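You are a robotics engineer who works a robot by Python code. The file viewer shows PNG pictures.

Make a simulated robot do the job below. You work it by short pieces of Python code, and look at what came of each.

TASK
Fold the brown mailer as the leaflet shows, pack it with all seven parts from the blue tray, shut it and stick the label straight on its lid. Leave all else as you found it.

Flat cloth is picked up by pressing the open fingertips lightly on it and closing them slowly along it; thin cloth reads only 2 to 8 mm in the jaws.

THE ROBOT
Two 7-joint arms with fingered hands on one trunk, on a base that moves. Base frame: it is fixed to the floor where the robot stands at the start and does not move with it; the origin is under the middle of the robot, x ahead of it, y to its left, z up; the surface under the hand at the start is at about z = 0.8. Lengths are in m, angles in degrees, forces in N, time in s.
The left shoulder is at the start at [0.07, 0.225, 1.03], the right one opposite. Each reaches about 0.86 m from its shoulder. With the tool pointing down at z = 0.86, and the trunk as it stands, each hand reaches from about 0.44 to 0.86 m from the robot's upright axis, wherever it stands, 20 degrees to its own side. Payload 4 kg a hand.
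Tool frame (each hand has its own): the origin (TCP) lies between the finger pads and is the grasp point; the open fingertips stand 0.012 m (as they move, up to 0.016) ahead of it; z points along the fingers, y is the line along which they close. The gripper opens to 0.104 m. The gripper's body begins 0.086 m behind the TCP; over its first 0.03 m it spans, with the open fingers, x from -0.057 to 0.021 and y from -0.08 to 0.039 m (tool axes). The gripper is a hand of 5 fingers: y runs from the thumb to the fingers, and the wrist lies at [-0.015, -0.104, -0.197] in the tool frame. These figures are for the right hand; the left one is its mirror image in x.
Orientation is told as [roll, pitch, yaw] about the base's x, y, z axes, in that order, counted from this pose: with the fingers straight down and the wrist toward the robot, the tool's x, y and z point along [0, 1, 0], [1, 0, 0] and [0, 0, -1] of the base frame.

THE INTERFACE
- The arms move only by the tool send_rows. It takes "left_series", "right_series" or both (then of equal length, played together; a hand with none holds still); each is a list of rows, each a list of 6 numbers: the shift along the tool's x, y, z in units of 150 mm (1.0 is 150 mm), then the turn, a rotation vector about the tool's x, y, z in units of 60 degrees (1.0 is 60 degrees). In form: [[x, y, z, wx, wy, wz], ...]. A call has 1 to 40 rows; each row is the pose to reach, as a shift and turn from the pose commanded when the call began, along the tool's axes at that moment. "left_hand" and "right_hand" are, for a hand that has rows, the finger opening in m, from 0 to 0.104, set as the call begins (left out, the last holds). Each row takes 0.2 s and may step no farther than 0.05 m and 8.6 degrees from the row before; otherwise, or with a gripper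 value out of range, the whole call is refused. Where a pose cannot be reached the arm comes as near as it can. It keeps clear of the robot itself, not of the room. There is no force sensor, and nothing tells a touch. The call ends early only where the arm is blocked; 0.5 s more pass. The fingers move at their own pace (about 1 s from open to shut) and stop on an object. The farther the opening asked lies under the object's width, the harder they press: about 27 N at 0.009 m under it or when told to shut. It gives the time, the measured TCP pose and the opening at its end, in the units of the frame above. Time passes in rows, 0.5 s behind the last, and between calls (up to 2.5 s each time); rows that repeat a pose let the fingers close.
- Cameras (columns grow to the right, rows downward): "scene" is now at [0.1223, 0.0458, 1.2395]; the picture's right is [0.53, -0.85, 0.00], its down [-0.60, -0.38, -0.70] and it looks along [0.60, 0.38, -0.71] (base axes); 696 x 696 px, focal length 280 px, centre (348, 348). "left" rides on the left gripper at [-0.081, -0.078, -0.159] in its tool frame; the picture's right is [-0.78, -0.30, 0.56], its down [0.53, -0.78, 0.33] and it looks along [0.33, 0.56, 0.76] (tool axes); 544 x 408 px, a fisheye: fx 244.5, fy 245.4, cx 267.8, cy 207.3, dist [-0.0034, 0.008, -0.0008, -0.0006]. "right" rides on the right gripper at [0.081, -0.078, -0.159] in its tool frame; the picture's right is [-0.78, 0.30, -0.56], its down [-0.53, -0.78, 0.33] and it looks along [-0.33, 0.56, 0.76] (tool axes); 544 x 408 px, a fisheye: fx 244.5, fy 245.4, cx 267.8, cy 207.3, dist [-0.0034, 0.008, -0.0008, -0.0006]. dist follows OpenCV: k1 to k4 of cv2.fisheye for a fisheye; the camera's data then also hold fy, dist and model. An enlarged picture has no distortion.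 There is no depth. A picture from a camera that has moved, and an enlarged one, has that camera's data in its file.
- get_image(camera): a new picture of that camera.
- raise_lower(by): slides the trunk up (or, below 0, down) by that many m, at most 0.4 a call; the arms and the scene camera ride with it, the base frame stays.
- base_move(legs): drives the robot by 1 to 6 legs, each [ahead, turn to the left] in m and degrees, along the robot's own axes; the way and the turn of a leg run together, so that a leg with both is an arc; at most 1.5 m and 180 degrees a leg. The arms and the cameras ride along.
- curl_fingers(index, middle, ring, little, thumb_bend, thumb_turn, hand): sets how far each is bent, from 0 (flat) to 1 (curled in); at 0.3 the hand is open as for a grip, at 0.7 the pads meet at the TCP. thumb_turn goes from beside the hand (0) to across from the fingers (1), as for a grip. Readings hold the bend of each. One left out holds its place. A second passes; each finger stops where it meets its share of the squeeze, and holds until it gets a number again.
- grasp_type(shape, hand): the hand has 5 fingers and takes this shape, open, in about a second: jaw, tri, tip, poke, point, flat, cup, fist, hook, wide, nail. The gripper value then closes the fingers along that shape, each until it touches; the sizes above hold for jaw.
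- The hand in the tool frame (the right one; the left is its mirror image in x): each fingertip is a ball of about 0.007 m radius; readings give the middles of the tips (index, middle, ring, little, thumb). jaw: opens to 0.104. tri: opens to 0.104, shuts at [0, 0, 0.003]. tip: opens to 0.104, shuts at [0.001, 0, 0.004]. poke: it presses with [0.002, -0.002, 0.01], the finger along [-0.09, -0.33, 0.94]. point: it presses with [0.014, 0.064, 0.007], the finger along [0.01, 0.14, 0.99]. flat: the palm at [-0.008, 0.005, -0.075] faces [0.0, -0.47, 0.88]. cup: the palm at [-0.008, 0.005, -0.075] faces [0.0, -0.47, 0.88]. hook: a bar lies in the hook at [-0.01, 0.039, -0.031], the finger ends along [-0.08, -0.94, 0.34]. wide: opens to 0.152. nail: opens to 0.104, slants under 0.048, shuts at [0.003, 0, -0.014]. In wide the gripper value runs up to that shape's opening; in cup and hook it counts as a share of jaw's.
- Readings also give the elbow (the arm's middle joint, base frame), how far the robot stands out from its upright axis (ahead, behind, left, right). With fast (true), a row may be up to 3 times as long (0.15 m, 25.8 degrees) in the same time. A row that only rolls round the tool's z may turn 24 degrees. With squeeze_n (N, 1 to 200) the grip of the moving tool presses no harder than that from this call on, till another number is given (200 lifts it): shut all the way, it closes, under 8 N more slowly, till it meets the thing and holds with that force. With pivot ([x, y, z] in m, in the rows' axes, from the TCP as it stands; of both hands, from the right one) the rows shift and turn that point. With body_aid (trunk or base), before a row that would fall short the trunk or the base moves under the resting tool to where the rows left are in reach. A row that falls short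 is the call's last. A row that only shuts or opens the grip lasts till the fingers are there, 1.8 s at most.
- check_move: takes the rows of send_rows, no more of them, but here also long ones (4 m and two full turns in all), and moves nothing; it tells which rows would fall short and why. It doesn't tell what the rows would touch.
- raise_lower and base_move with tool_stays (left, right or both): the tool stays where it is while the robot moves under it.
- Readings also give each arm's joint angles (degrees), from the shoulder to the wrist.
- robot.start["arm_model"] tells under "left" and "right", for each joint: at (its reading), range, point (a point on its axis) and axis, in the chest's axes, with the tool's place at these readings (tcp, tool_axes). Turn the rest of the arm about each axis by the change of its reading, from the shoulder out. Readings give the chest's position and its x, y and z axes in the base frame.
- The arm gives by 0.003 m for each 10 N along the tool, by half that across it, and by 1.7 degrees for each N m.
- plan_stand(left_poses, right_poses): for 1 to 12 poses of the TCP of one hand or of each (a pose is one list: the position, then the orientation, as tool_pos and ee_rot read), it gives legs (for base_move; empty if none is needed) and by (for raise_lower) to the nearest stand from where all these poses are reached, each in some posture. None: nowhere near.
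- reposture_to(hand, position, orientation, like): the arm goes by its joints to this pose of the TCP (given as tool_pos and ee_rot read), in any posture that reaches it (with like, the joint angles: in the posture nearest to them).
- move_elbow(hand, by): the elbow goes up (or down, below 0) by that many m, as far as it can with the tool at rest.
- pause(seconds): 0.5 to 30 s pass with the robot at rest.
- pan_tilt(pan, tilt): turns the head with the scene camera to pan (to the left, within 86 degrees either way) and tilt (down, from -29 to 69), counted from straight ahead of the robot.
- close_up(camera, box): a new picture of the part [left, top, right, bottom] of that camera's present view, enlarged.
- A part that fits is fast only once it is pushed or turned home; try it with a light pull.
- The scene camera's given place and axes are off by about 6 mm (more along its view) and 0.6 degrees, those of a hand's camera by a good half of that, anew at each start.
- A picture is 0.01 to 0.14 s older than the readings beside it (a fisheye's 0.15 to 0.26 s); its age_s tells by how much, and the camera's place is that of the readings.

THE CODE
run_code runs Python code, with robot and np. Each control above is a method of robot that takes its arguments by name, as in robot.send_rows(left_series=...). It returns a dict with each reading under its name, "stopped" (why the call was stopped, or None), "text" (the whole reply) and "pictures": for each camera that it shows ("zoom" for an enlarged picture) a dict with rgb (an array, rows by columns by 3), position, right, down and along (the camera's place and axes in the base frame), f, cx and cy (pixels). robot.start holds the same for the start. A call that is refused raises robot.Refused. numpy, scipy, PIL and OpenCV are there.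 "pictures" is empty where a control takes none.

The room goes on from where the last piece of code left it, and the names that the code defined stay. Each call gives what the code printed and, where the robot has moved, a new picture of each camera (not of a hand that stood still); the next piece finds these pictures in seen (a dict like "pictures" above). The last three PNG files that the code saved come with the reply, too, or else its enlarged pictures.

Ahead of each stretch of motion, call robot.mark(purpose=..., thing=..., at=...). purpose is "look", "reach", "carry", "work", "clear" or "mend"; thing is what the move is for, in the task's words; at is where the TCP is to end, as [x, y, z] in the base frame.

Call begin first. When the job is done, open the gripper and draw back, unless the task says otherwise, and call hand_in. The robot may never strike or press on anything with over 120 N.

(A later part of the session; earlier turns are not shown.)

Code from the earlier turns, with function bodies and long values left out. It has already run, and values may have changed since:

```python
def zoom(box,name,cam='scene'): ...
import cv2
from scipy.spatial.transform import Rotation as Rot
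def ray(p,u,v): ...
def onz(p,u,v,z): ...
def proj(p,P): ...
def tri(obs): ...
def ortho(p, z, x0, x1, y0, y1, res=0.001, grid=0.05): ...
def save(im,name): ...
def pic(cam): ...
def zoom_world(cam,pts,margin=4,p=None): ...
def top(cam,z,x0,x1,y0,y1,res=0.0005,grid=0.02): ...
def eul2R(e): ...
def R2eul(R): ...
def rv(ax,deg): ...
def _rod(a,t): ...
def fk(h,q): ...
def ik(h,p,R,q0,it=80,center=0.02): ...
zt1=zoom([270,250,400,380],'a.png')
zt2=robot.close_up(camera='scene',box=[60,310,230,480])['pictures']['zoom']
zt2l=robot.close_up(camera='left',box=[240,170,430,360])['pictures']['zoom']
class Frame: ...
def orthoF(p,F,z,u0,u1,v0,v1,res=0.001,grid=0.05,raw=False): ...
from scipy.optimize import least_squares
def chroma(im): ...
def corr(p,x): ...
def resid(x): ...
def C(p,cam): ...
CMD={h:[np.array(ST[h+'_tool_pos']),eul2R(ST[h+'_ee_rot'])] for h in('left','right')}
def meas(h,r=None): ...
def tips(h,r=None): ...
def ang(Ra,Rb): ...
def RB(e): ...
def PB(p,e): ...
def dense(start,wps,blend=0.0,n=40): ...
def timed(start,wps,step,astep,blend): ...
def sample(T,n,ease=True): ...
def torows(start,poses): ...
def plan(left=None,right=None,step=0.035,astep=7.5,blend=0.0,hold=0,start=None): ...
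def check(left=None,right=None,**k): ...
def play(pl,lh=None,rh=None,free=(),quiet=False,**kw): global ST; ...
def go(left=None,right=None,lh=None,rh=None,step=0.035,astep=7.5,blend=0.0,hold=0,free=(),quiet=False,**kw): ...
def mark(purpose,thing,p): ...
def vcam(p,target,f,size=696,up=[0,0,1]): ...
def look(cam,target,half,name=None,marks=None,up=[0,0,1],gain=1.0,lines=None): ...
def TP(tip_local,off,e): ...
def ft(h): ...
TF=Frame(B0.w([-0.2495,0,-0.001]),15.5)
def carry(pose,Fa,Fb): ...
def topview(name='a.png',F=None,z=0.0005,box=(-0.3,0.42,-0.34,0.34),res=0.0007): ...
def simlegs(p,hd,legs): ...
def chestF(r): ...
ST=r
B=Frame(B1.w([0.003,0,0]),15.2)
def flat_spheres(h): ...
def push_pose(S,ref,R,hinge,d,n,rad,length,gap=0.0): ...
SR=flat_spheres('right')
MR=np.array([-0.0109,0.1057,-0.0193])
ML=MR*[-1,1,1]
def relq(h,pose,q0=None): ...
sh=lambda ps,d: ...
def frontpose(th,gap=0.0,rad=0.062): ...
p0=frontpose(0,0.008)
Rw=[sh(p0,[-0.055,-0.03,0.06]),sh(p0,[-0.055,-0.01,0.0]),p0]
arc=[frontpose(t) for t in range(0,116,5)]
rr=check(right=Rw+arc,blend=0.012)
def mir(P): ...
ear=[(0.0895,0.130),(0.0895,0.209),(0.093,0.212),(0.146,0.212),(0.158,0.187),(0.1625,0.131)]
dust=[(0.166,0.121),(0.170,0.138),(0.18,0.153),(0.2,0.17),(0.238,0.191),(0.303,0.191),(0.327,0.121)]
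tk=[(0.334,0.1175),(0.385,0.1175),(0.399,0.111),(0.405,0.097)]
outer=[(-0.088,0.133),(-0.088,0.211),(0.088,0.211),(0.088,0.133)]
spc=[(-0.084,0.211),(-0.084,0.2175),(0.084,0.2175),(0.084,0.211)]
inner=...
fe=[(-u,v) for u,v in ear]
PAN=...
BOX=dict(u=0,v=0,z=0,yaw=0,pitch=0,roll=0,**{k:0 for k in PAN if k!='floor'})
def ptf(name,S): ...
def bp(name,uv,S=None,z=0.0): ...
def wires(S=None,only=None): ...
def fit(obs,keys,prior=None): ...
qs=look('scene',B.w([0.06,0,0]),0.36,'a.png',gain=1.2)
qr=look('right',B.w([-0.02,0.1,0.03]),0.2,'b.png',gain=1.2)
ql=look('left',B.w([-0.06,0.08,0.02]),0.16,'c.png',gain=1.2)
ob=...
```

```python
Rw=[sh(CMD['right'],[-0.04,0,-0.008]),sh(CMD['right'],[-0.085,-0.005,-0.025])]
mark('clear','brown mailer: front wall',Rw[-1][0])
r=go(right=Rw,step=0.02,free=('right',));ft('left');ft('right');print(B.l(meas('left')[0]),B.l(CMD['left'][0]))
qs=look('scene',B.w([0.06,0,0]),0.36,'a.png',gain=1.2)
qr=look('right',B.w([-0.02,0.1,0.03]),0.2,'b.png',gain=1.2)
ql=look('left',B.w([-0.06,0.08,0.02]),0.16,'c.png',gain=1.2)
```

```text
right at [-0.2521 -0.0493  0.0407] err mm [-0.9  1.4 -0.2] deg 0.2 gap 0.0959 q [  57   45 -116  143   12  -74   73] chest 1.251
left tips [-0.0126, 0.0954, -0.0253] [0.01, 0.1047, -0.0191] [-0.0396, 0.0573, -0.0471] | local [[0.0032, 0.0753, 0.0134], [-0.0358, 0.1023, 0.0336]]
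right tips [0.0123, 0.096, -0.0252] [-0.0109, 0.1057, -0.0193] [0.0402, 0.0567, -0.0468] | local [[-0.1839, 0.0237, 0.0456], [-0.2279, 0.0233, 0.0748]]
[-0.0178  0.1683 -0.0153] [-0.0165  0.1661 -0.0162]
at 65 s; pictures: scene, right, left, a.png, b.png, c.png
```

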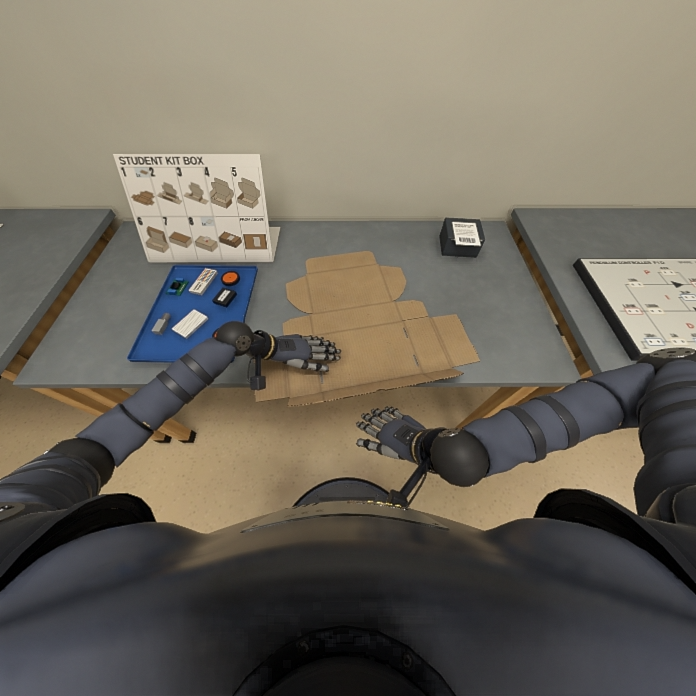

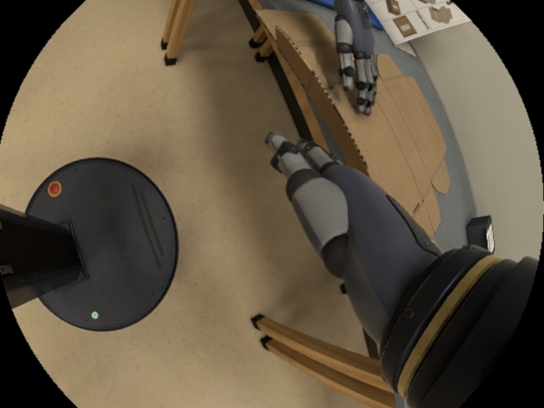

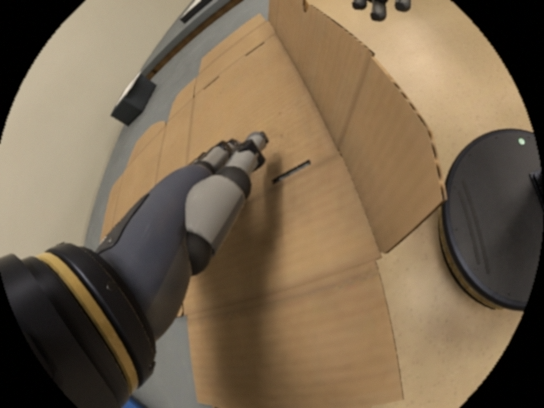

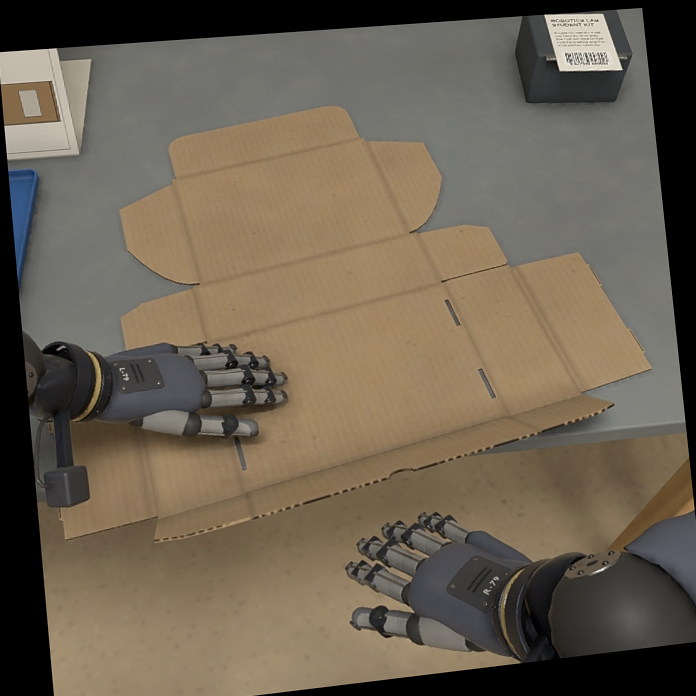

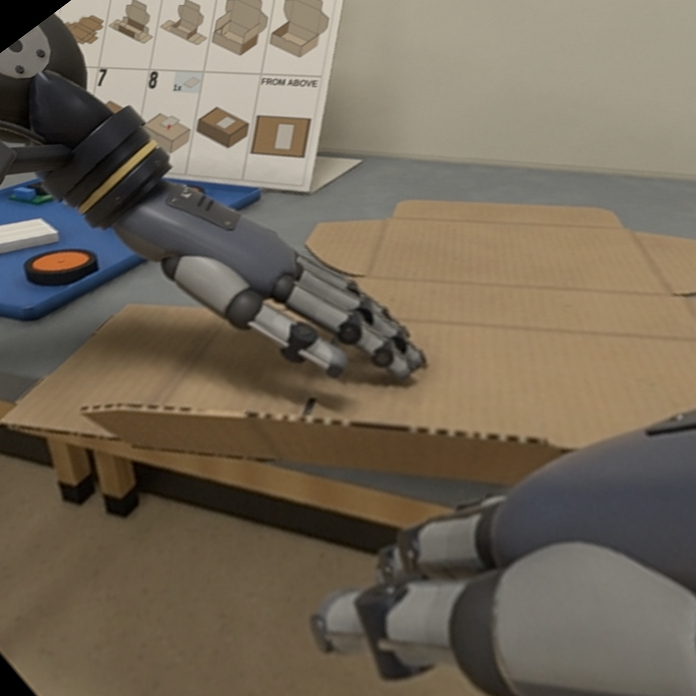

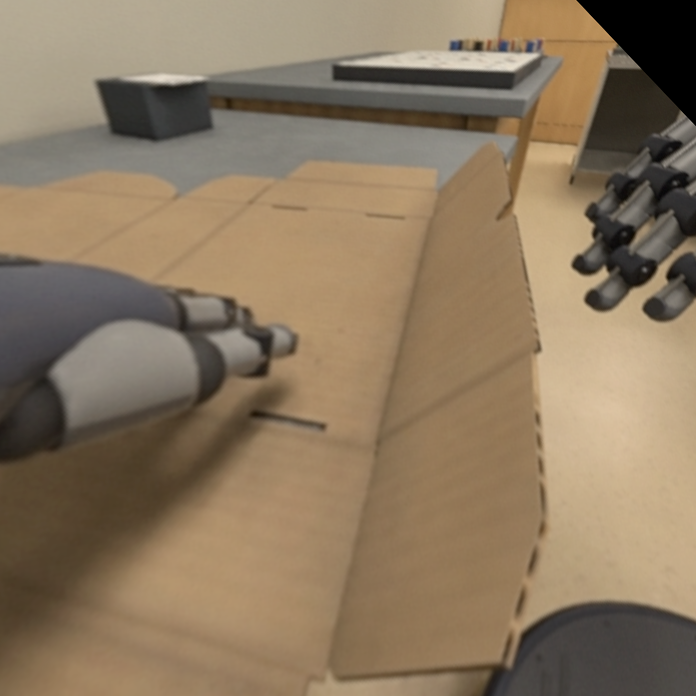

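```python
ob=[(qs,447,301,'floor',(0.0635,-0.1267)),(qs,458,325,'floor',(0.028,-0.1267)),(qs,493,398,'floor',(-0.0635,-0.1267)),(qs,244,470,'floor',(-0.0635,0.1267)),(qs,580,254,'inR',(0.081,-0.294)),(qs,651,368,'inR',(-0.081,-0.294)),(qs,66,539,'inL',(-0.081,0.294)),
(qs,423,143,'duR',(0.303,-0.191)),(qs,120,210,'duL',(0.303,0.191)),(qs,154,541,'feL',(-0.146,0.212)),(qs,614,405,'feR',(-0.146,-0.212)),
(qr,2,421,'inL',(-0.081,0.294)),(qr,81,410,'feL',(-0.146,0.212)),(qr,119,405,'feL',(-0.158,0.187)),
(ql,250,413,'floor',(-0.028,0.1267)),(ql,326,428,'floor',(-0.0635,0.1267)),(ql,508,664,'feL',(-0.146,0.212)),(ql,538,350,'front',(-0.1645,0.131)),(ql,493,145,'feR',(-0.158,-0.187))]
BOX.update(z=0,pitch=0,roll=0,back=0)
fit(ob,['u','v','yaw','front','feL','feR'])
```

```text
{'u': 0.023, 'v': -0.0003, 'yaw': 11.1, 'front': 50.3, 'feL': -1.2, 'feR': -1.1} res mm [1.3 1.1 0.6 0.6 2.5 1.4 1.1 0.8 0.8 1.2 0.7 1.5 1.  1.9 0.8 0.6 0.9 1.2 3.7]
at 65 s; pictures: none, as the robot has not moved
```

```python
def seg(a,b,r0,r1=None,d=0.006):
    a=np.array(a,float);b=np.array(b,float);r1=r0 if r1 is None else r1;n=max(2,int(np.linalg.norm(b-a)/d)+1)
    return [[*(a+(b-a)*t),r0+(r1-r0)*t] for t in np.linspace(0,1,n)]
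WR=np.array([-0.015,-0.104,-0.197]);AX7=np.array([0,0.602,0.7986])
def body_spheres():
    S=[[*WR,0.05]]+seg(WR+0.04*AX7,WR+0.085*AX7,0.042,0.038,0.015)
    for x in(0.002,-0.017,-0.036): S+=seg([-0.016+(x+0.017)*0.6,-0.035,-0.112],[x,0.022,-0.068],0.023,0.018,0.012)
    cam=np.array([0.081,-0.078,-0.159])-0.016*np.array([-0.33,0.56,0.76])
    S+=[[*cam,0.028]]+seg(cam,WR+0.04*AX7,0.012,0.012,0.015)
    return np.array(S)
KN=np.array([[0.008,0.033,-0.059],[-0.011,0.035,-0.057],[-0.028,0.033,-0.059],[-0.045,0.026,-0.063]])
def chain(k,t,ddir,L1,L2,L3,bulge):
    ddir=np.array(ddir,float);ddir/=np.linalg.norm(ddir);dip=t-L3*ddir;w=dip-k;D=np.linalg.norm(w);w/=D
    a=np.clip((L1*L1-L2*L2+D*D)/(2*D),0,L1);hh=np.sqrt(max(L1*L1-a*a,0));n=np.cross(w,[1,0,0])*bulge;n/=np.linalg.norm(n)
    pip=k+a*w+hh*n
    return pip,dip,t+0.004*ddir
def hand_spheres(h,tipsT,fdir=(0,0,1),tdir=(0,0,1)):
    T=np.array(tipsT,float).copy()
    if h=='left': T[:,0]*=-1
    S=[];fd=np.array(fdir,float) if np.ndim(fdir)==2 else np.array([fdir]*4,float)
    for i in range(4):
        s=[0.94,1,0.96,0.78][i];pip,dip,e=chain(KN[i],T[i],fd[i],0.041*s,0.025*s,0.016*s,1)
        S+=seg(KN[i],pip,0.0095)+seg(pip,dip,0.009,0.008)+seg(dip,e,0.0075,0.007,0.003)
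    kb=np.array([0.004,-0.035,-0.095]);pip,dip,e=chain(kb,T[4],tdir,0.052,0.032,0.021,-1)
    S+=seg(kb,pip,0.017,0.012)+seg(pip,dip,0.009)+seg(dip,e,0.0075,0.007,0.003)
    S=np.vstack([S,body_spheres()])
    if h=='left': S[:,0]*=-1
    return S
def flat_model(h):
    S=np.vstack([flat_spheres('right'),body_spheres()])
    if h=='left': S[:,0]*=-1
    return S
def world_spheres(S,pose): return np.c_[pose[0]+S[:,:3]@pose[1].T,S[:,3]]
def poly_dist(P2,poly):
    poly=np.array(poly);A=poly;Bq=np.roll(poly,-1,0);d=Bq-A
    t=np.clip(((P2[:,None]-A)*d).sum(-1)/(d*d).sum(-1),0,1);dist=np.linalg.norm(P2[:,None]-(A+t[...,None]*d),axis=-1).min(1)
    y=P2[:,1][:,None];x=P2[:,0][:,None]
    cr=((A[:,1]>y)!=(Bq[:,1]>y))&(x<A[:,0]+(y-A[:,1])*d[:,0]/np.where(d[:,1]==0,1e-12,d[:,1]))
    return np.where(cr.sum(1)%2==1,0,dist)
def clear(W,S=None,only=None):
    S=S or BOX;L=B.l(W[:,:3]);out={}
    for k in (only or PAN):
        R,t=ptf(k,S);Q=(L-t)@R;dd=np.hypot(poly_dist(Q[:,:2],PAN[k][3]),Q[:,2]+0.0008)-W[:,3]-0.0008
        out[k]=dd.min()
    tl=TF.l(W[:,:3]);out['table']=(np.hypot(np.maximum(0,-tl[:,0]),np.maximum(tl[:,2],0))-W[:,3]).min()
    return out
def near(c,lim=0.012): return {k:round(float(v)*1e3) for k,v in c.items() if v<lim}
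def gap2(Wa,Wb): return (np.linalg.norm(Wa[:,None,:3]-Wb[None,:,:3],axis=-1)-Wa[:,None,3]-Wb[None,:,3]).min()
def draw(q,W,name):
    im=q['rgb'].copy();uv=proj(q,W[:,:3]);Z=(W[:,:3]-q['position'])@q['along']
    for (u,v),z,r in zip(uv,Z,W[:,3]):
        if z>0.02: cv2.circle(im,(int(u),int(v)),int(q['f']*r/z),(0,255,0),1)
    for L in wires(): cv2.polylines(im,[proj(q,L).astype(np.int32)],False,(0,255,255),1)
    save(im,name)
FML,FMR=flat_model('left'),flat_model('right')
draw(qr,world_spheres(FML,meas('left')),'a.png');draw(qs,np.vstack([world_spheres(FML,meas('left')),world_spheres(FMR,meas('right'))]),'b.png')
```

```text
at 65 s; pictures: a.png, b.png
```

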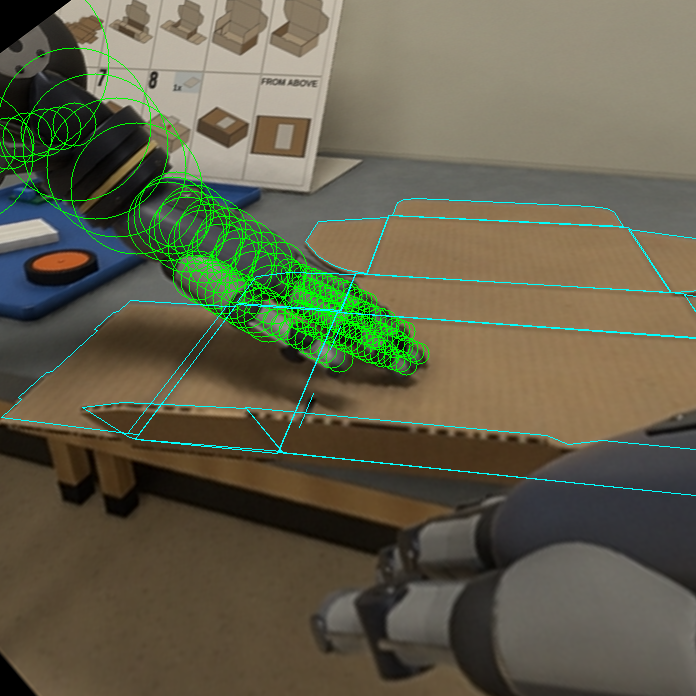

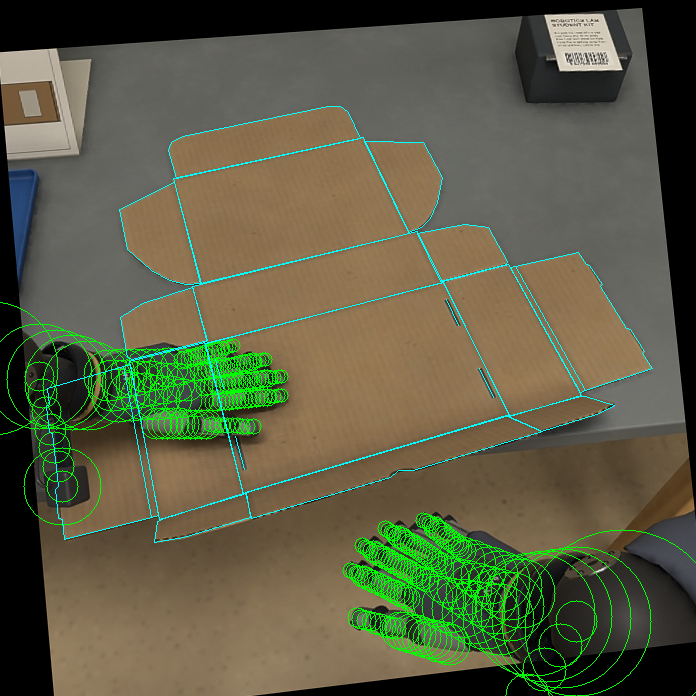

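```python
def rebase():
    global B
    B=Frame(B.w([BOX['u'],BOX['v'],0]),B.deg+BOX['yaw']);BOX.update(u=0,v=0,yaw=0)
rebase();print(B.o,B.deg)
def tilted(th,**kw):
    Rw=rv(TF.R[:,1],-th);Rl=B.R.T@Rw@B.R;o=B.l(TF.o+Rw@(B.o-TF.o));e=Rot.from_matrix(Rl).as_euler('xyz',degrees=True)
    S=dict(BOX);S.update(u=o[0],v=o[1],z=o[2],roll=e[0],pitch=e[1],yaw=e[2]);S.update(kw);return S
S12=tilted(12,front=41,back=-5,lid=-3)
print('edge',B.l(bp('front',(-0.1645,0.04))),B.l(bp('front',(-0.1645,0.04),S12)),'dust',B.l(bp('duL',[(0.327,0.121),(0.303,0.191)],S12)))
HK=np.array([0.011,0.025,-0.008])
for cz in(1.25,1.19,1.15):
  for e in([0,20,0],[0,20,-20],[0,10,-20]):
    ps=TP([0.335,0.15,0.03],HK,e);F=chestF(ST)
    q,er,mg,P=ik('left',F.l(ps[0])-[0,0,cz],F.R.T@ps[1],ST['left_joint angles']);print(cz,e,q.round(),round(er,3),round(mg))
# pin clearance under the leaning lid
Sl=dict(BOX);Sl.update(back=116,lid=20)
for u in(-0.02,-0.005,0.01):
  for v in(-0.06,-0.03):
    for yaw in(50,65,80):
        ps=TP([u,v,0.006],MR,[0,0,yaw]);print(u,v,yaw,near({k:x for k,x in clear(world_spheres(FMR,ps),Sl).items() if k not in('floor','table','outR')},0.03))
```

```text
[0.3603 0.2311 0.7995] 26.255831768565642
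edge [[-0.1357  0.04    0.0597]] [[-0.154   0.0417  0.0355]] dust [[0.3229 0.1214 0.0498]
 [0.2993 0.1914 0.0455]]
1.25 [0, 20, 0] [ 66.  -0. -51.  19.  33. -65.  28.] 0.099 17
1.25 [0, 20, -20] [ 71.  -5. -54.   2.  47. -56.  -2.] 0.098 0
1.25 [0, 10, -20] [ 69.  -4. -59.   2.  56. -45.  -3.] 0.058 0
1.19 [0, 20, 0] [ 71.  -0. -48.  19.  33. -70.  27.] 0.079 17
1.19 [0, 20, -20] [ 76.  -4. -50.   3.  45. -62.  -2.] 0.076 1
1.19 [0, 10, -20] [ 75.  -3. -53.   4.  52. -51.  -3.] 0.03 2
1.15 [0, 20, 0] [ 74.  -0. -46.  19.  33. -73.  26.] 0.069 17
1.15 [0, 20, -20] [ 79.  -2. -50.   7.  47. -65.  -1.] 0.052 5
1.15 [0, 10, -20] [ 74.   3. -53.  19.  48. -59.   4.] 0.022 17
-0.02 -0.06 50 {'front': 5, 'feR': 6}
-0.02 -0.06 65 {'front': 12, 'feR': 17, 'duR': 18}
-0.02 -0.06 80 {'front': 18, 'feR': 28, 'duR': 3}
-0.02 -0.03 50 {'front': 5, 'feR': 19}
-0.02 -0.03 65 {'front': 12, 'feR': 23, 'duR': 8}
-0.02 -0.03 80 {'front': 18, 'lid': 29, 'duR': -19}
-0.005 -0.06 50 {'front': 16, 'feR': 18}
-0.005 -0.06 65 {'front': 23, 'feR': 28, 'duR': 8}
-0.005 -0.06 80 {'front': 29, 'back': 29, 'duR': -4}
-0.005 -0.03 50 {'front': 16, 'feR': 28, 'duR': 28}
-0.005 -0.03 65 {'front': 23, 'duR': -6}
-0.005 -0.03 80 {'front': 29, 'back': 29, 'lid': 19, 'duR': -26}
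0.01 -0.06 50 {'front': 28, 'feR': 29, 'duR': 18}
0.01 -0.06 65 {'back': 25, 'duR': 0}
0.01 -0.06 80 {'back': 15, 'lid': 23, 'beR': 17, 'duR': -10}
0.01 -0.03 50 {'front': 28, 'duR': 14}
0.01 -0.03 65 {'back': 25, 'lid': 27, 'duR': -19}
0.01 -0.03 80 {'back': 15, 'lid': 9, 'beR': 17, 'duR': -33}
at 65 s; pictures: none, as the robot has not moved
```

```python
def backpose(th,lidb,r=0.215,v=0.085,yaw=-70,delta=0,lag=0,gap=0.0,S0=None):
    S=dict(S0 or BOX);S.update(back=th,lid=lidb)
    Rp,t=ptf('lid',S);R=B.R@Rp@rv([0,1,0],lag)@eul2R([0,-28+delta,yaw])
    off=(FML[:,:3]-ML)@(Rp.T@B.R.T@R).T
    ok=poly_dist(off[:,:2]+[r,v],[(0.0865,-0.13),(0.0865,0.13),(0.334,0.13),(0.334,-0.13)])<0.004
    z=-0.0016-gap-(off[ok,2]+FML[ok,3]).max()
    return (B.w(Rp@np.array([r,v,z])+t)-R@ML,R),S
q=ST['left_joint angles']
for th,lb,yaw,dl,lag in[(8,0,-70,6,0),(25,10,-75,3,0),(45,12,-88,-2,5),(70,12,-102,-6,10),(90,12,-112,-8,15),(116,12,-120,-10,25)]:
    ps,S=backpose(th,lb,yaw=yaw,delta=dl,lag=lag);q,er,mg,P=relq('left',ps,q)
    print(th,'tip',B.l(ps[0]+ps[1]@ML),q.round(),round(er,3),round(mg),'wrist',P[5],'elb',P[3],near(clear(world_spheres(FML,ps),S),0.02))
```

```text
8 tip [ 0.2162  0.085  -0.0003] [  35.   11.  -14.   36.   88.  -51. -103.] 0.0 34 wrist [0.1194 0.3321 0.0732] elb [-0.162   0.3746  0.1979] {'back': 0, 'lid': 2, 'beL': -15, 'duL': -9, 'inL': 16, 'table': -10}
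25 tip [0.2064 0.085  0.0499] [  32.    8.    1.   40.   90.  -55. -137.] 0.0 31 wrist [0.1117 0.3427 0.0721] elb [-0.1769  0.3611  0.1854] {'back': 2, 'lid': 1, 'beL': -10, 'duL': -11, 'inL': -21, 'table': -20}
45 tip [0.1791 0.085  0.0903] [  35.   10.   -1.   43.   91.  -65. -151.] 0.0 21 wrist [0.1371 0.3559 0.1162] elb [-0.1622  0.3731  0.1976] {'back': 1, 'lid': 0, 'beL': -1, 'duL': -7, 'inL': 14, 'table': 2}
70 tip [0.1318 0.085  0.1209] [  30.   18.  -11.   65.   91.  -64. -154.] 0.0 18 wrist [0.122  0.3519 0.188 ] elb [-0.1819  0.4163  0.1891] {'back': 12, 'lid': 0, 'beL': 8, 'duL': 0}
90 tip [0.0884 0.085  0.1292] [  26.   29.  -23.   86.   88.  -54. -151.] 0.0 21 wrist [0.0735 0.3381 0.2367] elb [-0.2018  0.4762  0.1966] {'lid': 0, 'beL': 19, 'duL': 2}
116 tip [0.0327 0.085  0.118 ] [  39.   53.  -61.  107.   80.  -21. -136.] 0.0 36 wrist [-0.0096  0.3213  0.2531] elb [-0.1863  0.574   0.2904] {'lid': 0, 'duL': 5}
at 65 s; pictures: none, as the robot has not moved
```

```python
pT=[C(zt1,'scene'),C(zt2,'scene'),C(zt2l,'left')]
for p,n in zip(pT,'abc'): save(orthoF(p,TF,0.018,0.03,0.45,0.27,0.62,0.00045,0.02),n+'.png')
print([TF.l(p['position']) for p in pT])
```

```text
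[array([-0.2262, -0.131 ,  0.6606]), array([-0.0978,  0.0133,  0.6505]), array([0.07  , 0.3175, 0.5061])]
at 65 s; pictures: a.png, b.png, c.png
```

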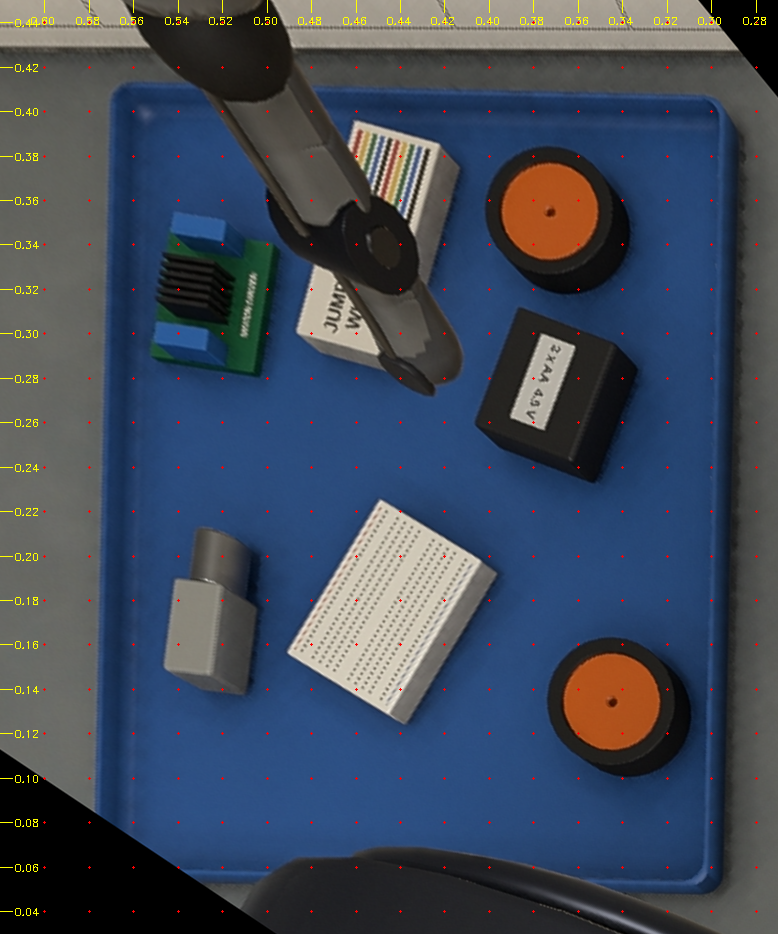

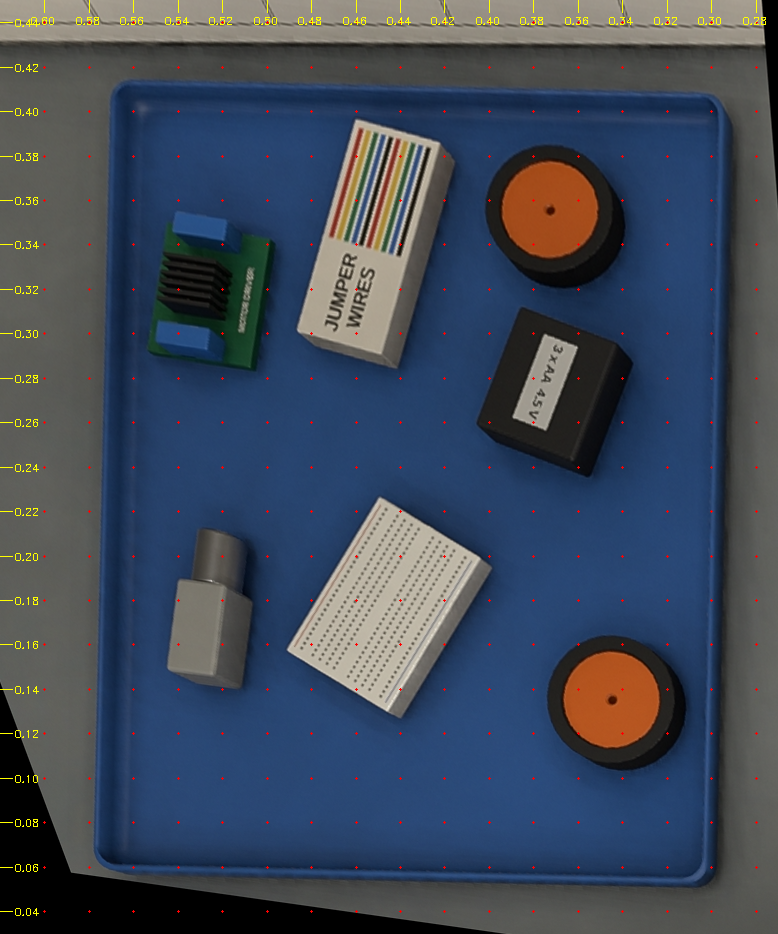

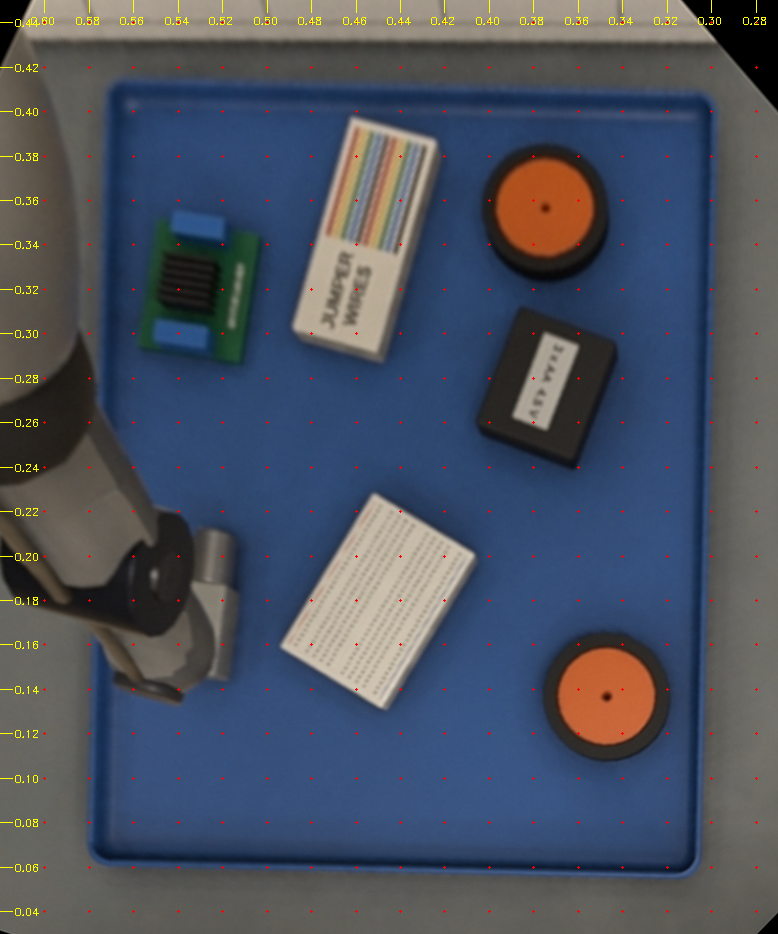

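```python
OBST={'tray':([0.055,0.298,0],[0.412,0.58,0.025]),'leaflet':([0.425,0.255,0],[0.62,0.66,0.32])}
def obst(W):
    tl=TF.l(W[:,:3]);return {k:(np.linalg.norm(np.maximum(0,np.maximum(np.array(a)-tl,tl-np.array(b))),axis=1)-W[:,3]).min() for k,(a,b) in OBST.items()}
def cl(M,ps,S=None,lim=0.012,skip=()):
    W=world_spheres(M,ps);c=clear(W,S);c.update(obst(W));return near({k:v for k,v in c.items() if k not in skip},lim)
def drop(M,ps,S,only,d=(0,0,-1),gap=0.0):
    for k in range(400):
        c=min(v for kk,v in clear(world_spheres(M,ps),S,only).items() if kk in only)-gap
        if c<0.0002: break
        ps=sh(ps,np.array(d)*c*0.9)
    return ps
Rs0=drop(FMR,TP([-0.128,0.04,0.11],MR,[0,3,45]),BOX,['front']);print(B.l(Rs0[0]+Rs0[1]@MR))
S14=tilted(14,front=41,back=-5,lid=-3)
dl=B.l(bp('front',(-0.1645,0.03),S14))[0]-B.l(bp('front',(-0.1645,0.03)))[0];print(dl)
Rs1=drop(FMR,sh(Rs0,[dl[0],dl[1],0]),S14,['front']);print(B.l(Rs1[0]+Rs1[1]@MR))
Lpre=TP([0.235,0.215,0.016],ML,[0,-7,-76]);Lin=TP([0.235,0.125,0.012],ML,[0,-12,-80])
print('pre',cl(FML,Lpre,S14,0.02),cl(FML,Lpre,BOX,0.02),'in',cl(FML,Lin,S14,0.02))
Rpin=TP([-0.01,-0.055,0.006],MR,[0,0,58])
def relq(h,pose,q0=None,cz=None):
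    F=chestF(ST);cz=cz or ST['chest position'][2]
    q,er,mg,P=ik(h,F.l(pose[0])-[0,0,cz],F.R.T@pose[1],q0 if q0 is not None else ST[h+'_joint angles'])
    return q,er,mg,B.l(F.w(P+[0,0,cz]))
for cz in(1.25,1.2):
    for h,ps in(('right',Rs0),('right',Rs1),('right',Rpin),('left',Lpre),('left',Lin)):
        q,er,mg,P=relq(h,ps,cz=cz);print(cz,h,q.round(),round(er,3),round(mg))
```

```text
[-0.128   0.04    0.0629]
[-0.0195  0.002  -0.0265]
[-0.1475  0.042   0.0379]
pre {'table': 8, 'tray': 12} {'duL': 18, 'table': 8, 'tray': 12} in {'beL': 15, 'duL': 8, 'table': 5}
1.25 right [ 34.  60. -80. 136.  29. -52.  27.] 0.0 8
1.25 right [ 28.  60. -80. 135.  22. -50.  28.] 0.0 9
1.25 right [  87.   47. -138.   96.  -39.    9.  107.] 0.0 9
1.25 left [ 49.  24. -28.  28.  84. -68. -90.] 0.0 26
1.25 left [  60.   11.  -26.    2.   86.  -66. -106.] 0.012 0
1.2 right [ 42.  62. -80. 143.  36. -57.  29.] 0.0 1
1.2 right [ 35.  62. -80. 142.  28. -55.  29.] 0.0 2
1.2 right [ 48.  60. -76. 103.  86. -41. -37.] 0.0 41
1.2 left [ 48.  31. -33.  43.  87. -70. -79.] 0.0 41
1.2 left [ 51.  19. -30.  32.  86. -68. -86.] 0.0 30
at 65 s; pictures: none, as the robot has not moved
```

```python
Lw=[sh(CMD['left'],[0,0.01,0.045]),sh(Lpre,[-0.08,0,0.05]),sh(Lpre,[0,0,0.03])]
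Rw=[sh(CMD['right'],[0.015,0.02,0.03]),sh(Rs0,[-0.02,0,0.034]),sh(Rs0,[0,0,0.034])]
pl=plan(Lw,Rw,blend=0.02)
for h,M in(('left',FML),('right',FMR)): print(h,[cl(M,p,lim=0.008) for p in pl[h]])
rr=check(left=Lw,right=Rw,blend=0.02)
if 'every row is in reach' in rr['text']:
    mark('reach','brown mailer: lid and front wall',Lpre[0])
    r=play(pl,free=('left','right'))
    z0=ST['chest position'][2]
    ST=robot.raise_lower(by=-0.03)
    for h in CMD:
        CMD[h][0]=CMD[h][0]+[0,0,-0.03];print(h,(meas(h)[0]-CMD[h][0])@B.R)
    mark('work','brown mailer: rock it on the table edge',Rs1[0])
    r=go(right=[sh(Rs0,[0,0,-0.001]),sh(Rs1,[0,0,-0.001])],step=0.008)
    qs=look('scene',B.w([0.1,0,0]),0.36,'a.png',gain=1.2,lines=wires(S14))
    ql=look('left',B.w([0.24,0.17,0.03]),0.14,'b.png',gain=1.2,lines=wires(S14))
```

```text
left [{}, {}, {}, {}, {}, {}, {}, {}, {}, {}, {}]
right [{}, {}, {}, {}, {}, {}, {}, {}, {}, {}, {}]
11 rows; right hand would fall short: row 2, 3, 4, 5, 6, 7, 8 (row 2: joint 4 at its end (1 is at the shoulder); short by 0.008 m and 0.0 degrees; another posture of the arm reaches the last pose; with body_aid the robot looks for a place from which the rows are in reach)
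left fingertips at the last pose, as now bent (base frame): [[0.45, 0.521, 0.849], [0.473, 0.528, 0.845], [0.485, 0.549, 0.849], [0.486, 0.581, 0.855], [0.402, 0.535, 0.867]]
right fingertips at the last pose, as now bent (base frame): [[0.204, 0.209, 0.903], [0.229, 0.21, 0.896], [0.247, 0.195, 0.902], [0.261, 0.169, 0.916], [0.165, 0.182, 0.927]]
at 65 s; pictures: scene
```

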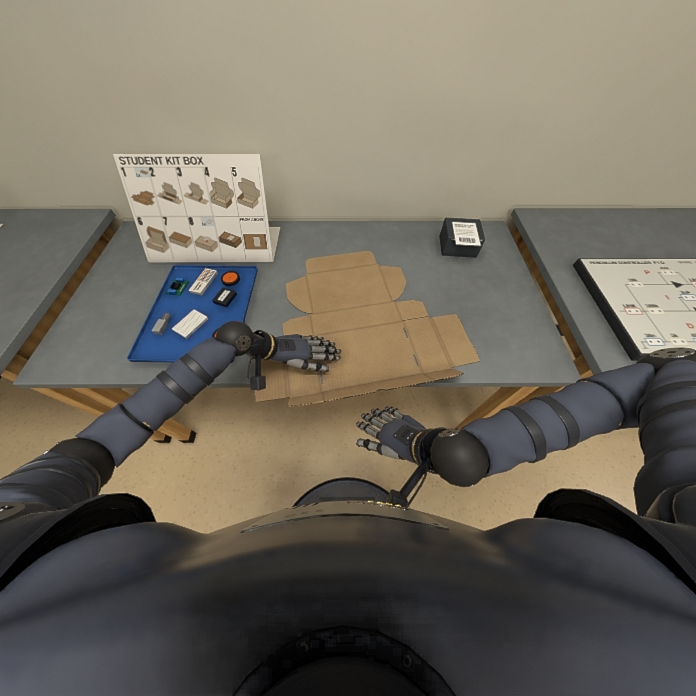

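```python
print(B.l(tips('right'))[1],R2eul(B.R.T@CMD['right'][1]))
Rs0=drop(FMR,TP([-0.128,0.07,0.11],MR,[0,-3,42]),BOX,['front'])
Rs1=drop(FMR,sh(Rs0,[dl[0],dl[1],0]),S14,['front'])
Rw=[TP([-0.172,0.085,0.075],MR,[0,0,33]),sh(Rs0,[-0.015,0,0.034]),sh(Rs0,[0,0,0.034])]
pl=plan(Lw,Rw,blend=0.015)
print([cl(FMR,p,lim=0.008) for p in pl['right']],min(gap2(world_spheres(FML,a),world_spheres(FMR,b)) for a,b in zip(pl['left'],pl['right'])))
rr=check(left=Lw,right=Rw,blend=0.015)
if 'every row is in reach' in rr['text']:
    mark('reach','brown mailer: lid and front wall',Lpre[0])
    r=play(pl,free=('left','right'))
    ST=robot.raise_lower(by=-0.03)
    for h in CMD:
        CMD[h][0]=CMD[h][0]+[0,0,-0.03];print(h,(meas(h)[0]-CMD[h][0])@B.R)
    mark('work','brown mailer: rock it on the table edge',Rs1[0])
    r=go(right=[sh(Rs0,[0,0,-0.001]),sh(Rs1,[0,0,-0.001])],step=0.008)
    qs=look('scene',B.w([0.1,0,0]),0.36,'a.png',gain=1.2,lines=wires(S14))
    ql=look('left',B.w([0.24,0.17,0.03]),0.14,'b.png',gain=1.2,lines=wires(S14))
```

```text
[-0.18    0.047   0.0378] [ 0.     11.82   28.9142]
[{}, {}, {}, {}, {}, {}, {}, {}, {}, {}, {}] 0.13419051177214794
11 rows; right hand would fall short: row 3, 4, 5, 6, 7 (row 3: joint 4 at its end (1 is at the shoulder); short by 0.008 m and 3.0 degrees; another posture of the arm reaches the last pose; with body_aid the robot looks for a place from which the rows are in reach)
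left fingertips at the last pose, as now bent (base frame): [[0.45, 0.521, 0.849], [0.473, 0.528, 0.845], [0.485, 0.549, 0.849], [0.486, 0.581, 0.855], [0.402, 0.535, 0.867]]
right fingertips at the last pose, as now bent (base frame): [[0.19, 0.236, 0.903], [0.215, 0.237, 0.897], [0.232, 0.221, 0.902], [0.245, 0.192, 0.914], [0.149, 0.209, 0.923]]
at 65 s; pictures: scene
```

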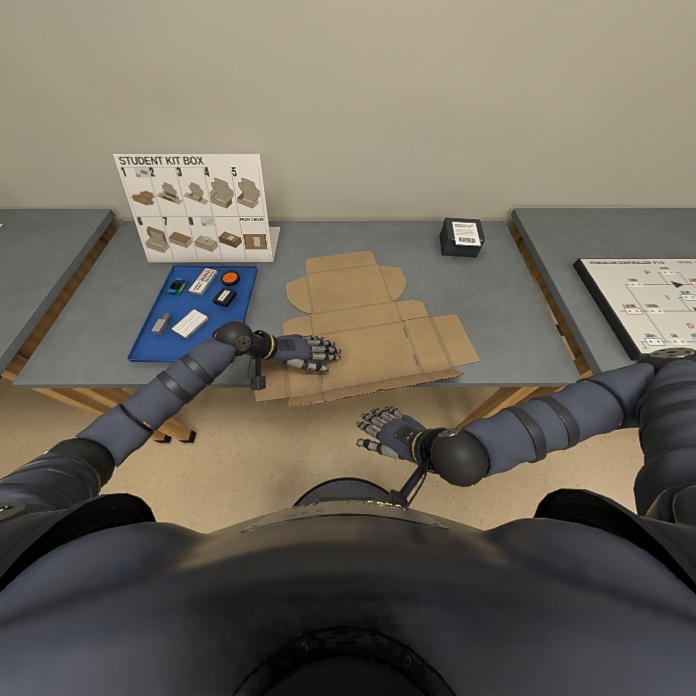

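```python
def pathq(h,poses,cz=None,q=None,show=True):
    q=np.array(q if q is not None else ST[h+'_joint angles']);F=chestF(ST);cz=cz or ST['chest position'][2];out=[]
    for ps in poses:
        q,er,mg,P=ik(h,F.l(ps[0])-[0,0,cz],F.R.T@ps[1],q,it=20,center=0.01);out.append((q,er,mg,B.l(F.w(P+[0,0,cz]))))
        if show: print(q.round().astype(int),'er %.3f mg %d'%(er,mg),'elbow',out[-1][3][3].round(2))
    return out
Rs0=drop(FMR,TP([-0.126,0.06,0.11],MR,[0,-12,42]),BOX,['front'])
Rs1=drop(FMR,sh(Rs0,[dl[0],dl[1],0]),S14,['front']);print(B.l(Rs0[0]+Rs0[1]@MR),B.l(Rs1[0]+Rs1[1]@MR))
Rw=[TP([-0.172,0.06,0.07],MR,[0,-8,35]),sh(Rs0,[-0.01,0,0.034]),sh(Rs0,[0,0,0.034])]
pl=plan(Lw,Rw,blend=0.015)
print([cl(FMR,p,lim=0.008) for p in pl['right']]);o=pathq('right',pl['right'])
rr=check(left=Lw,right=Rw,blend=0.015)
if 'every row is in reach' in rr['text']:
    mark('reach','brown mailer: lid and front wall',Lpre[0])
    r=play(pl,free=('left','right'))
    ST=robot.raise_lower(by=-0.03)
    for h in CMD:
        CMD[h][0]=CMD[h][0]+[0,0,-0.03];print(h,(meas(h)[0]-CMD[h][0])@B.R)
    mark('work','brown mailer: rock it on the table edge',Rs1[0])
    r=go(right=[sh(Rs0,[0,0,-0.001]),sh(Rs1,[0,0,-0.001])],step=0.008)
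    qs=look('scene',B.w([0.1,0,0]),0.36,'a.png',gain=1.2,lines=wires(S14))
    ql=look('left',B.w([0.24,0.17,0.03]),0.14,'b.png',gain=1.2,lines=wires(S14))
```

```text
[-0.126   0.06    0.0656] [-0.1455  0.062   0.038 ]
[{}, {}, {}, {}, {}, {}, {}, {}, {}, {}, {}]
[  51   48 -111  143    9  -73   68] er 0.000 mg 0 elbow [-0.33 -0.35  0.3 ]
[  45   51 -107  143    5  -71   64] er 0.000 mg 0 elbow [-0.35 -0.36  0.29]
[  39   53 -103  143    0  -67   61] er 0.000 mg 0 elbow [-0.38 -0.36  0.28]
[ 34  55 -99 143  -4 -63  59] er 0.000 mg 1 elbow [-0.4  -0.36  0.28]
[ 30  57 -96 142  -8 -59  58] er 0.000 mg 1 elbow [-0.41 -0.37  0.28]
[ 26  59 -93 141 -12 -54  57] er 0.000 mg 2 elbow [-0.43 -0.37  0.28]
[ 24  60 -90 141 -13 -49  56] er 0.000 mg 3 elbow [-0.44 -0.37  0.28]
[ 25  61 -88 140  -9 -45  53] er 0.000 mg 4 elbow [-0.44 -0.38  0.29]
[ 27  62 -86 139  -4 -41  49] er 0.000 mg 4 elbow [-0.43 -0.38  0.3 ]
[ 29  63 -85 138   1 -38  46] er 0.000 mg 5 elbow [-0.43 -0.38  0.3 ]
[ 29  62 -83 137   3 -38  44] er 0.000 mg 6 elbow [-0.43 -0.38  0.3 ]
11 rows; every row is in reach
left fingertips at the last pose, as now bent (base frame): [[0.45, 0.521, 0.849], [0.473, 0.528, 0.845], [0.485, 0.549, 0.849], [0.486, 0.581, 0.855], [0.402, 0.535, 0.867]]
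right fingertips at the last pose, as now bent (base frame): [[0.196, 0.228, 0.903], [0.222, 0.229, 0.899], [0.238, 0.212, 0.902], [0.25, 0.182, 0.91], [0.154, 0.198, 0.916]]
left at [0.1969 0.3141 0.0136] err mm [-2.7  2.2 -0.4] deg 0.1 gap 0.0961 q [ 47  30 -33  41  88 -69 -81] chest 1.246
right at [-0.2059  0.001   0.0598] err mm [ 1.2 -0.6  1.1] deg 0.2 gap 0.0959 q [  63   59 -121  138  -13  -40   72] chest 1.246
left [-0.002   0.0007 -0.0004]
right [-0.0008 -0.0014 -0.0001]
right at [-0.2275  0.0034 -0.0041] err mm [-0.8 -0.2 -0.2] deg 0.3 gap 0.0959 q [  53   58 -119  134  -22  -40   75] chest 1.221
at 71 s; pictures: scene, right, left, a.png, b.png
```

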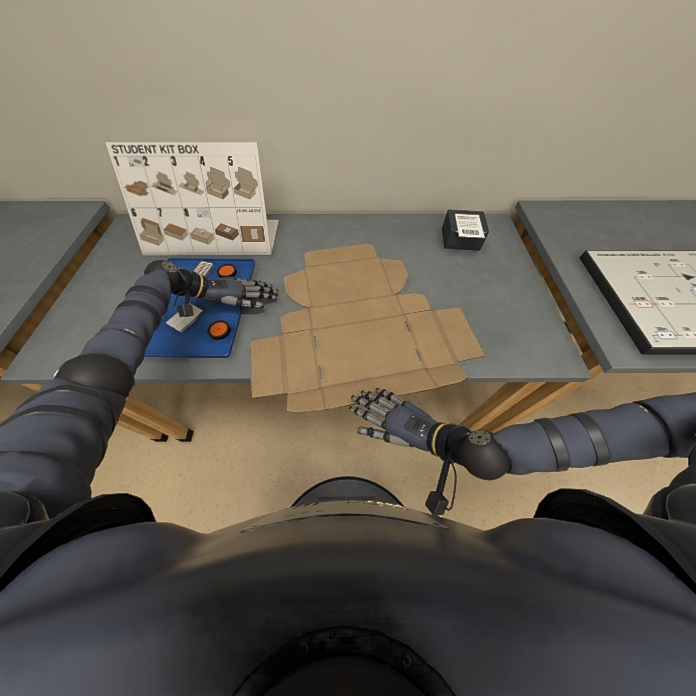

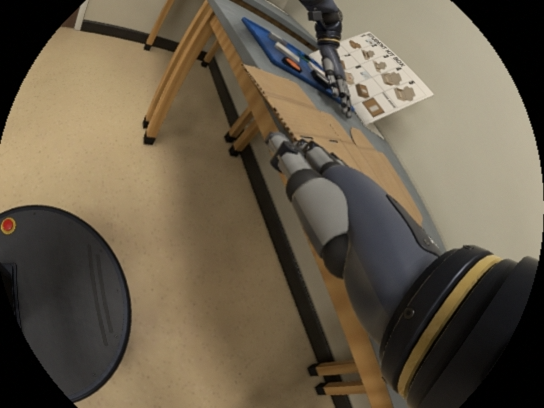

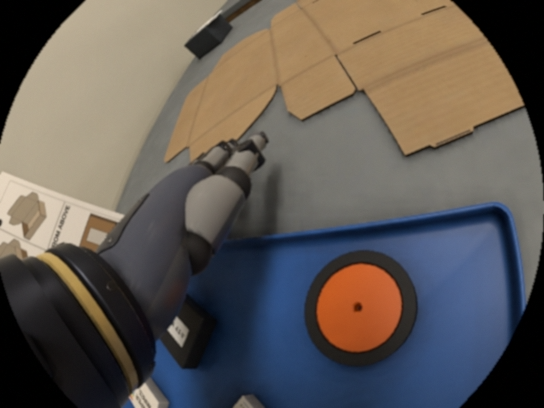

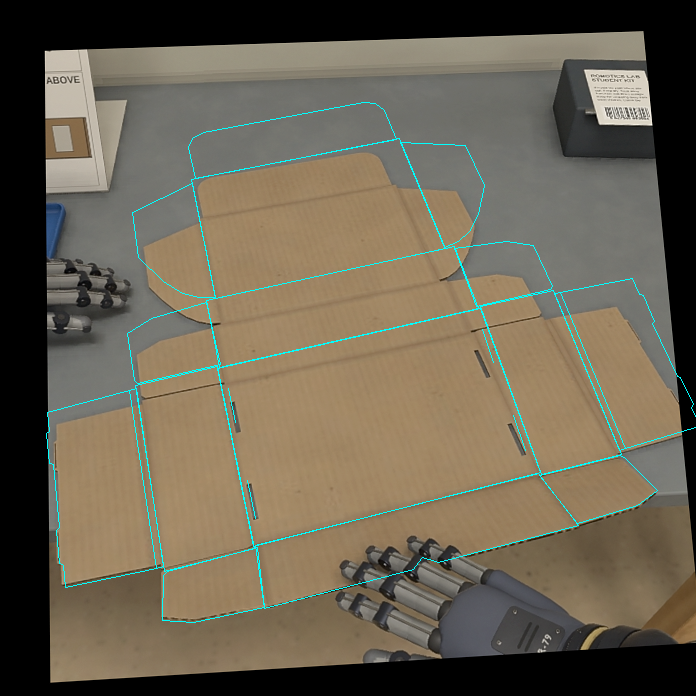

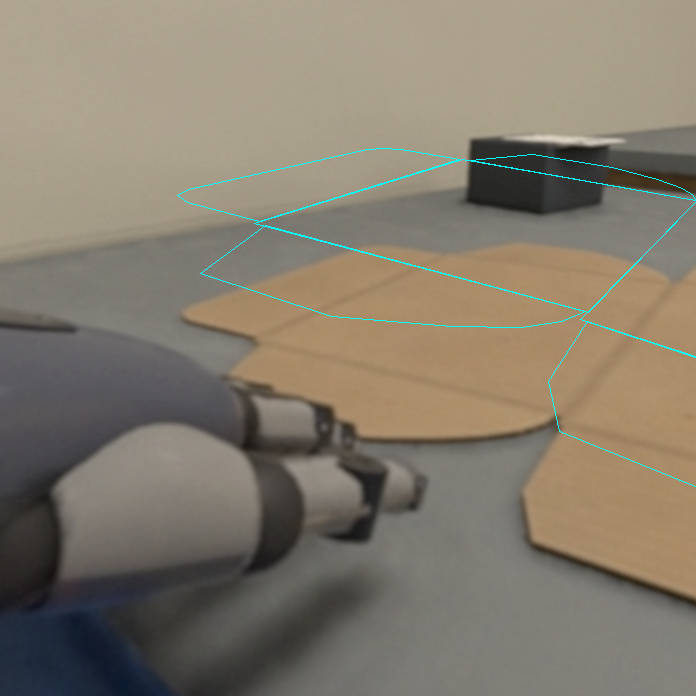

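```python
ql=look('left',B.w([0.1,0.17,0.0]),0.17,'b.png',gain=1.2)
qr=look('right',B.w([-0.08,0.15,0.0]),0.15,'c.png',gain=1.2)
save(qs['rgb'],'a.png')
```

```text
at 71 s; pictures: b.png, c.png, a.png
```

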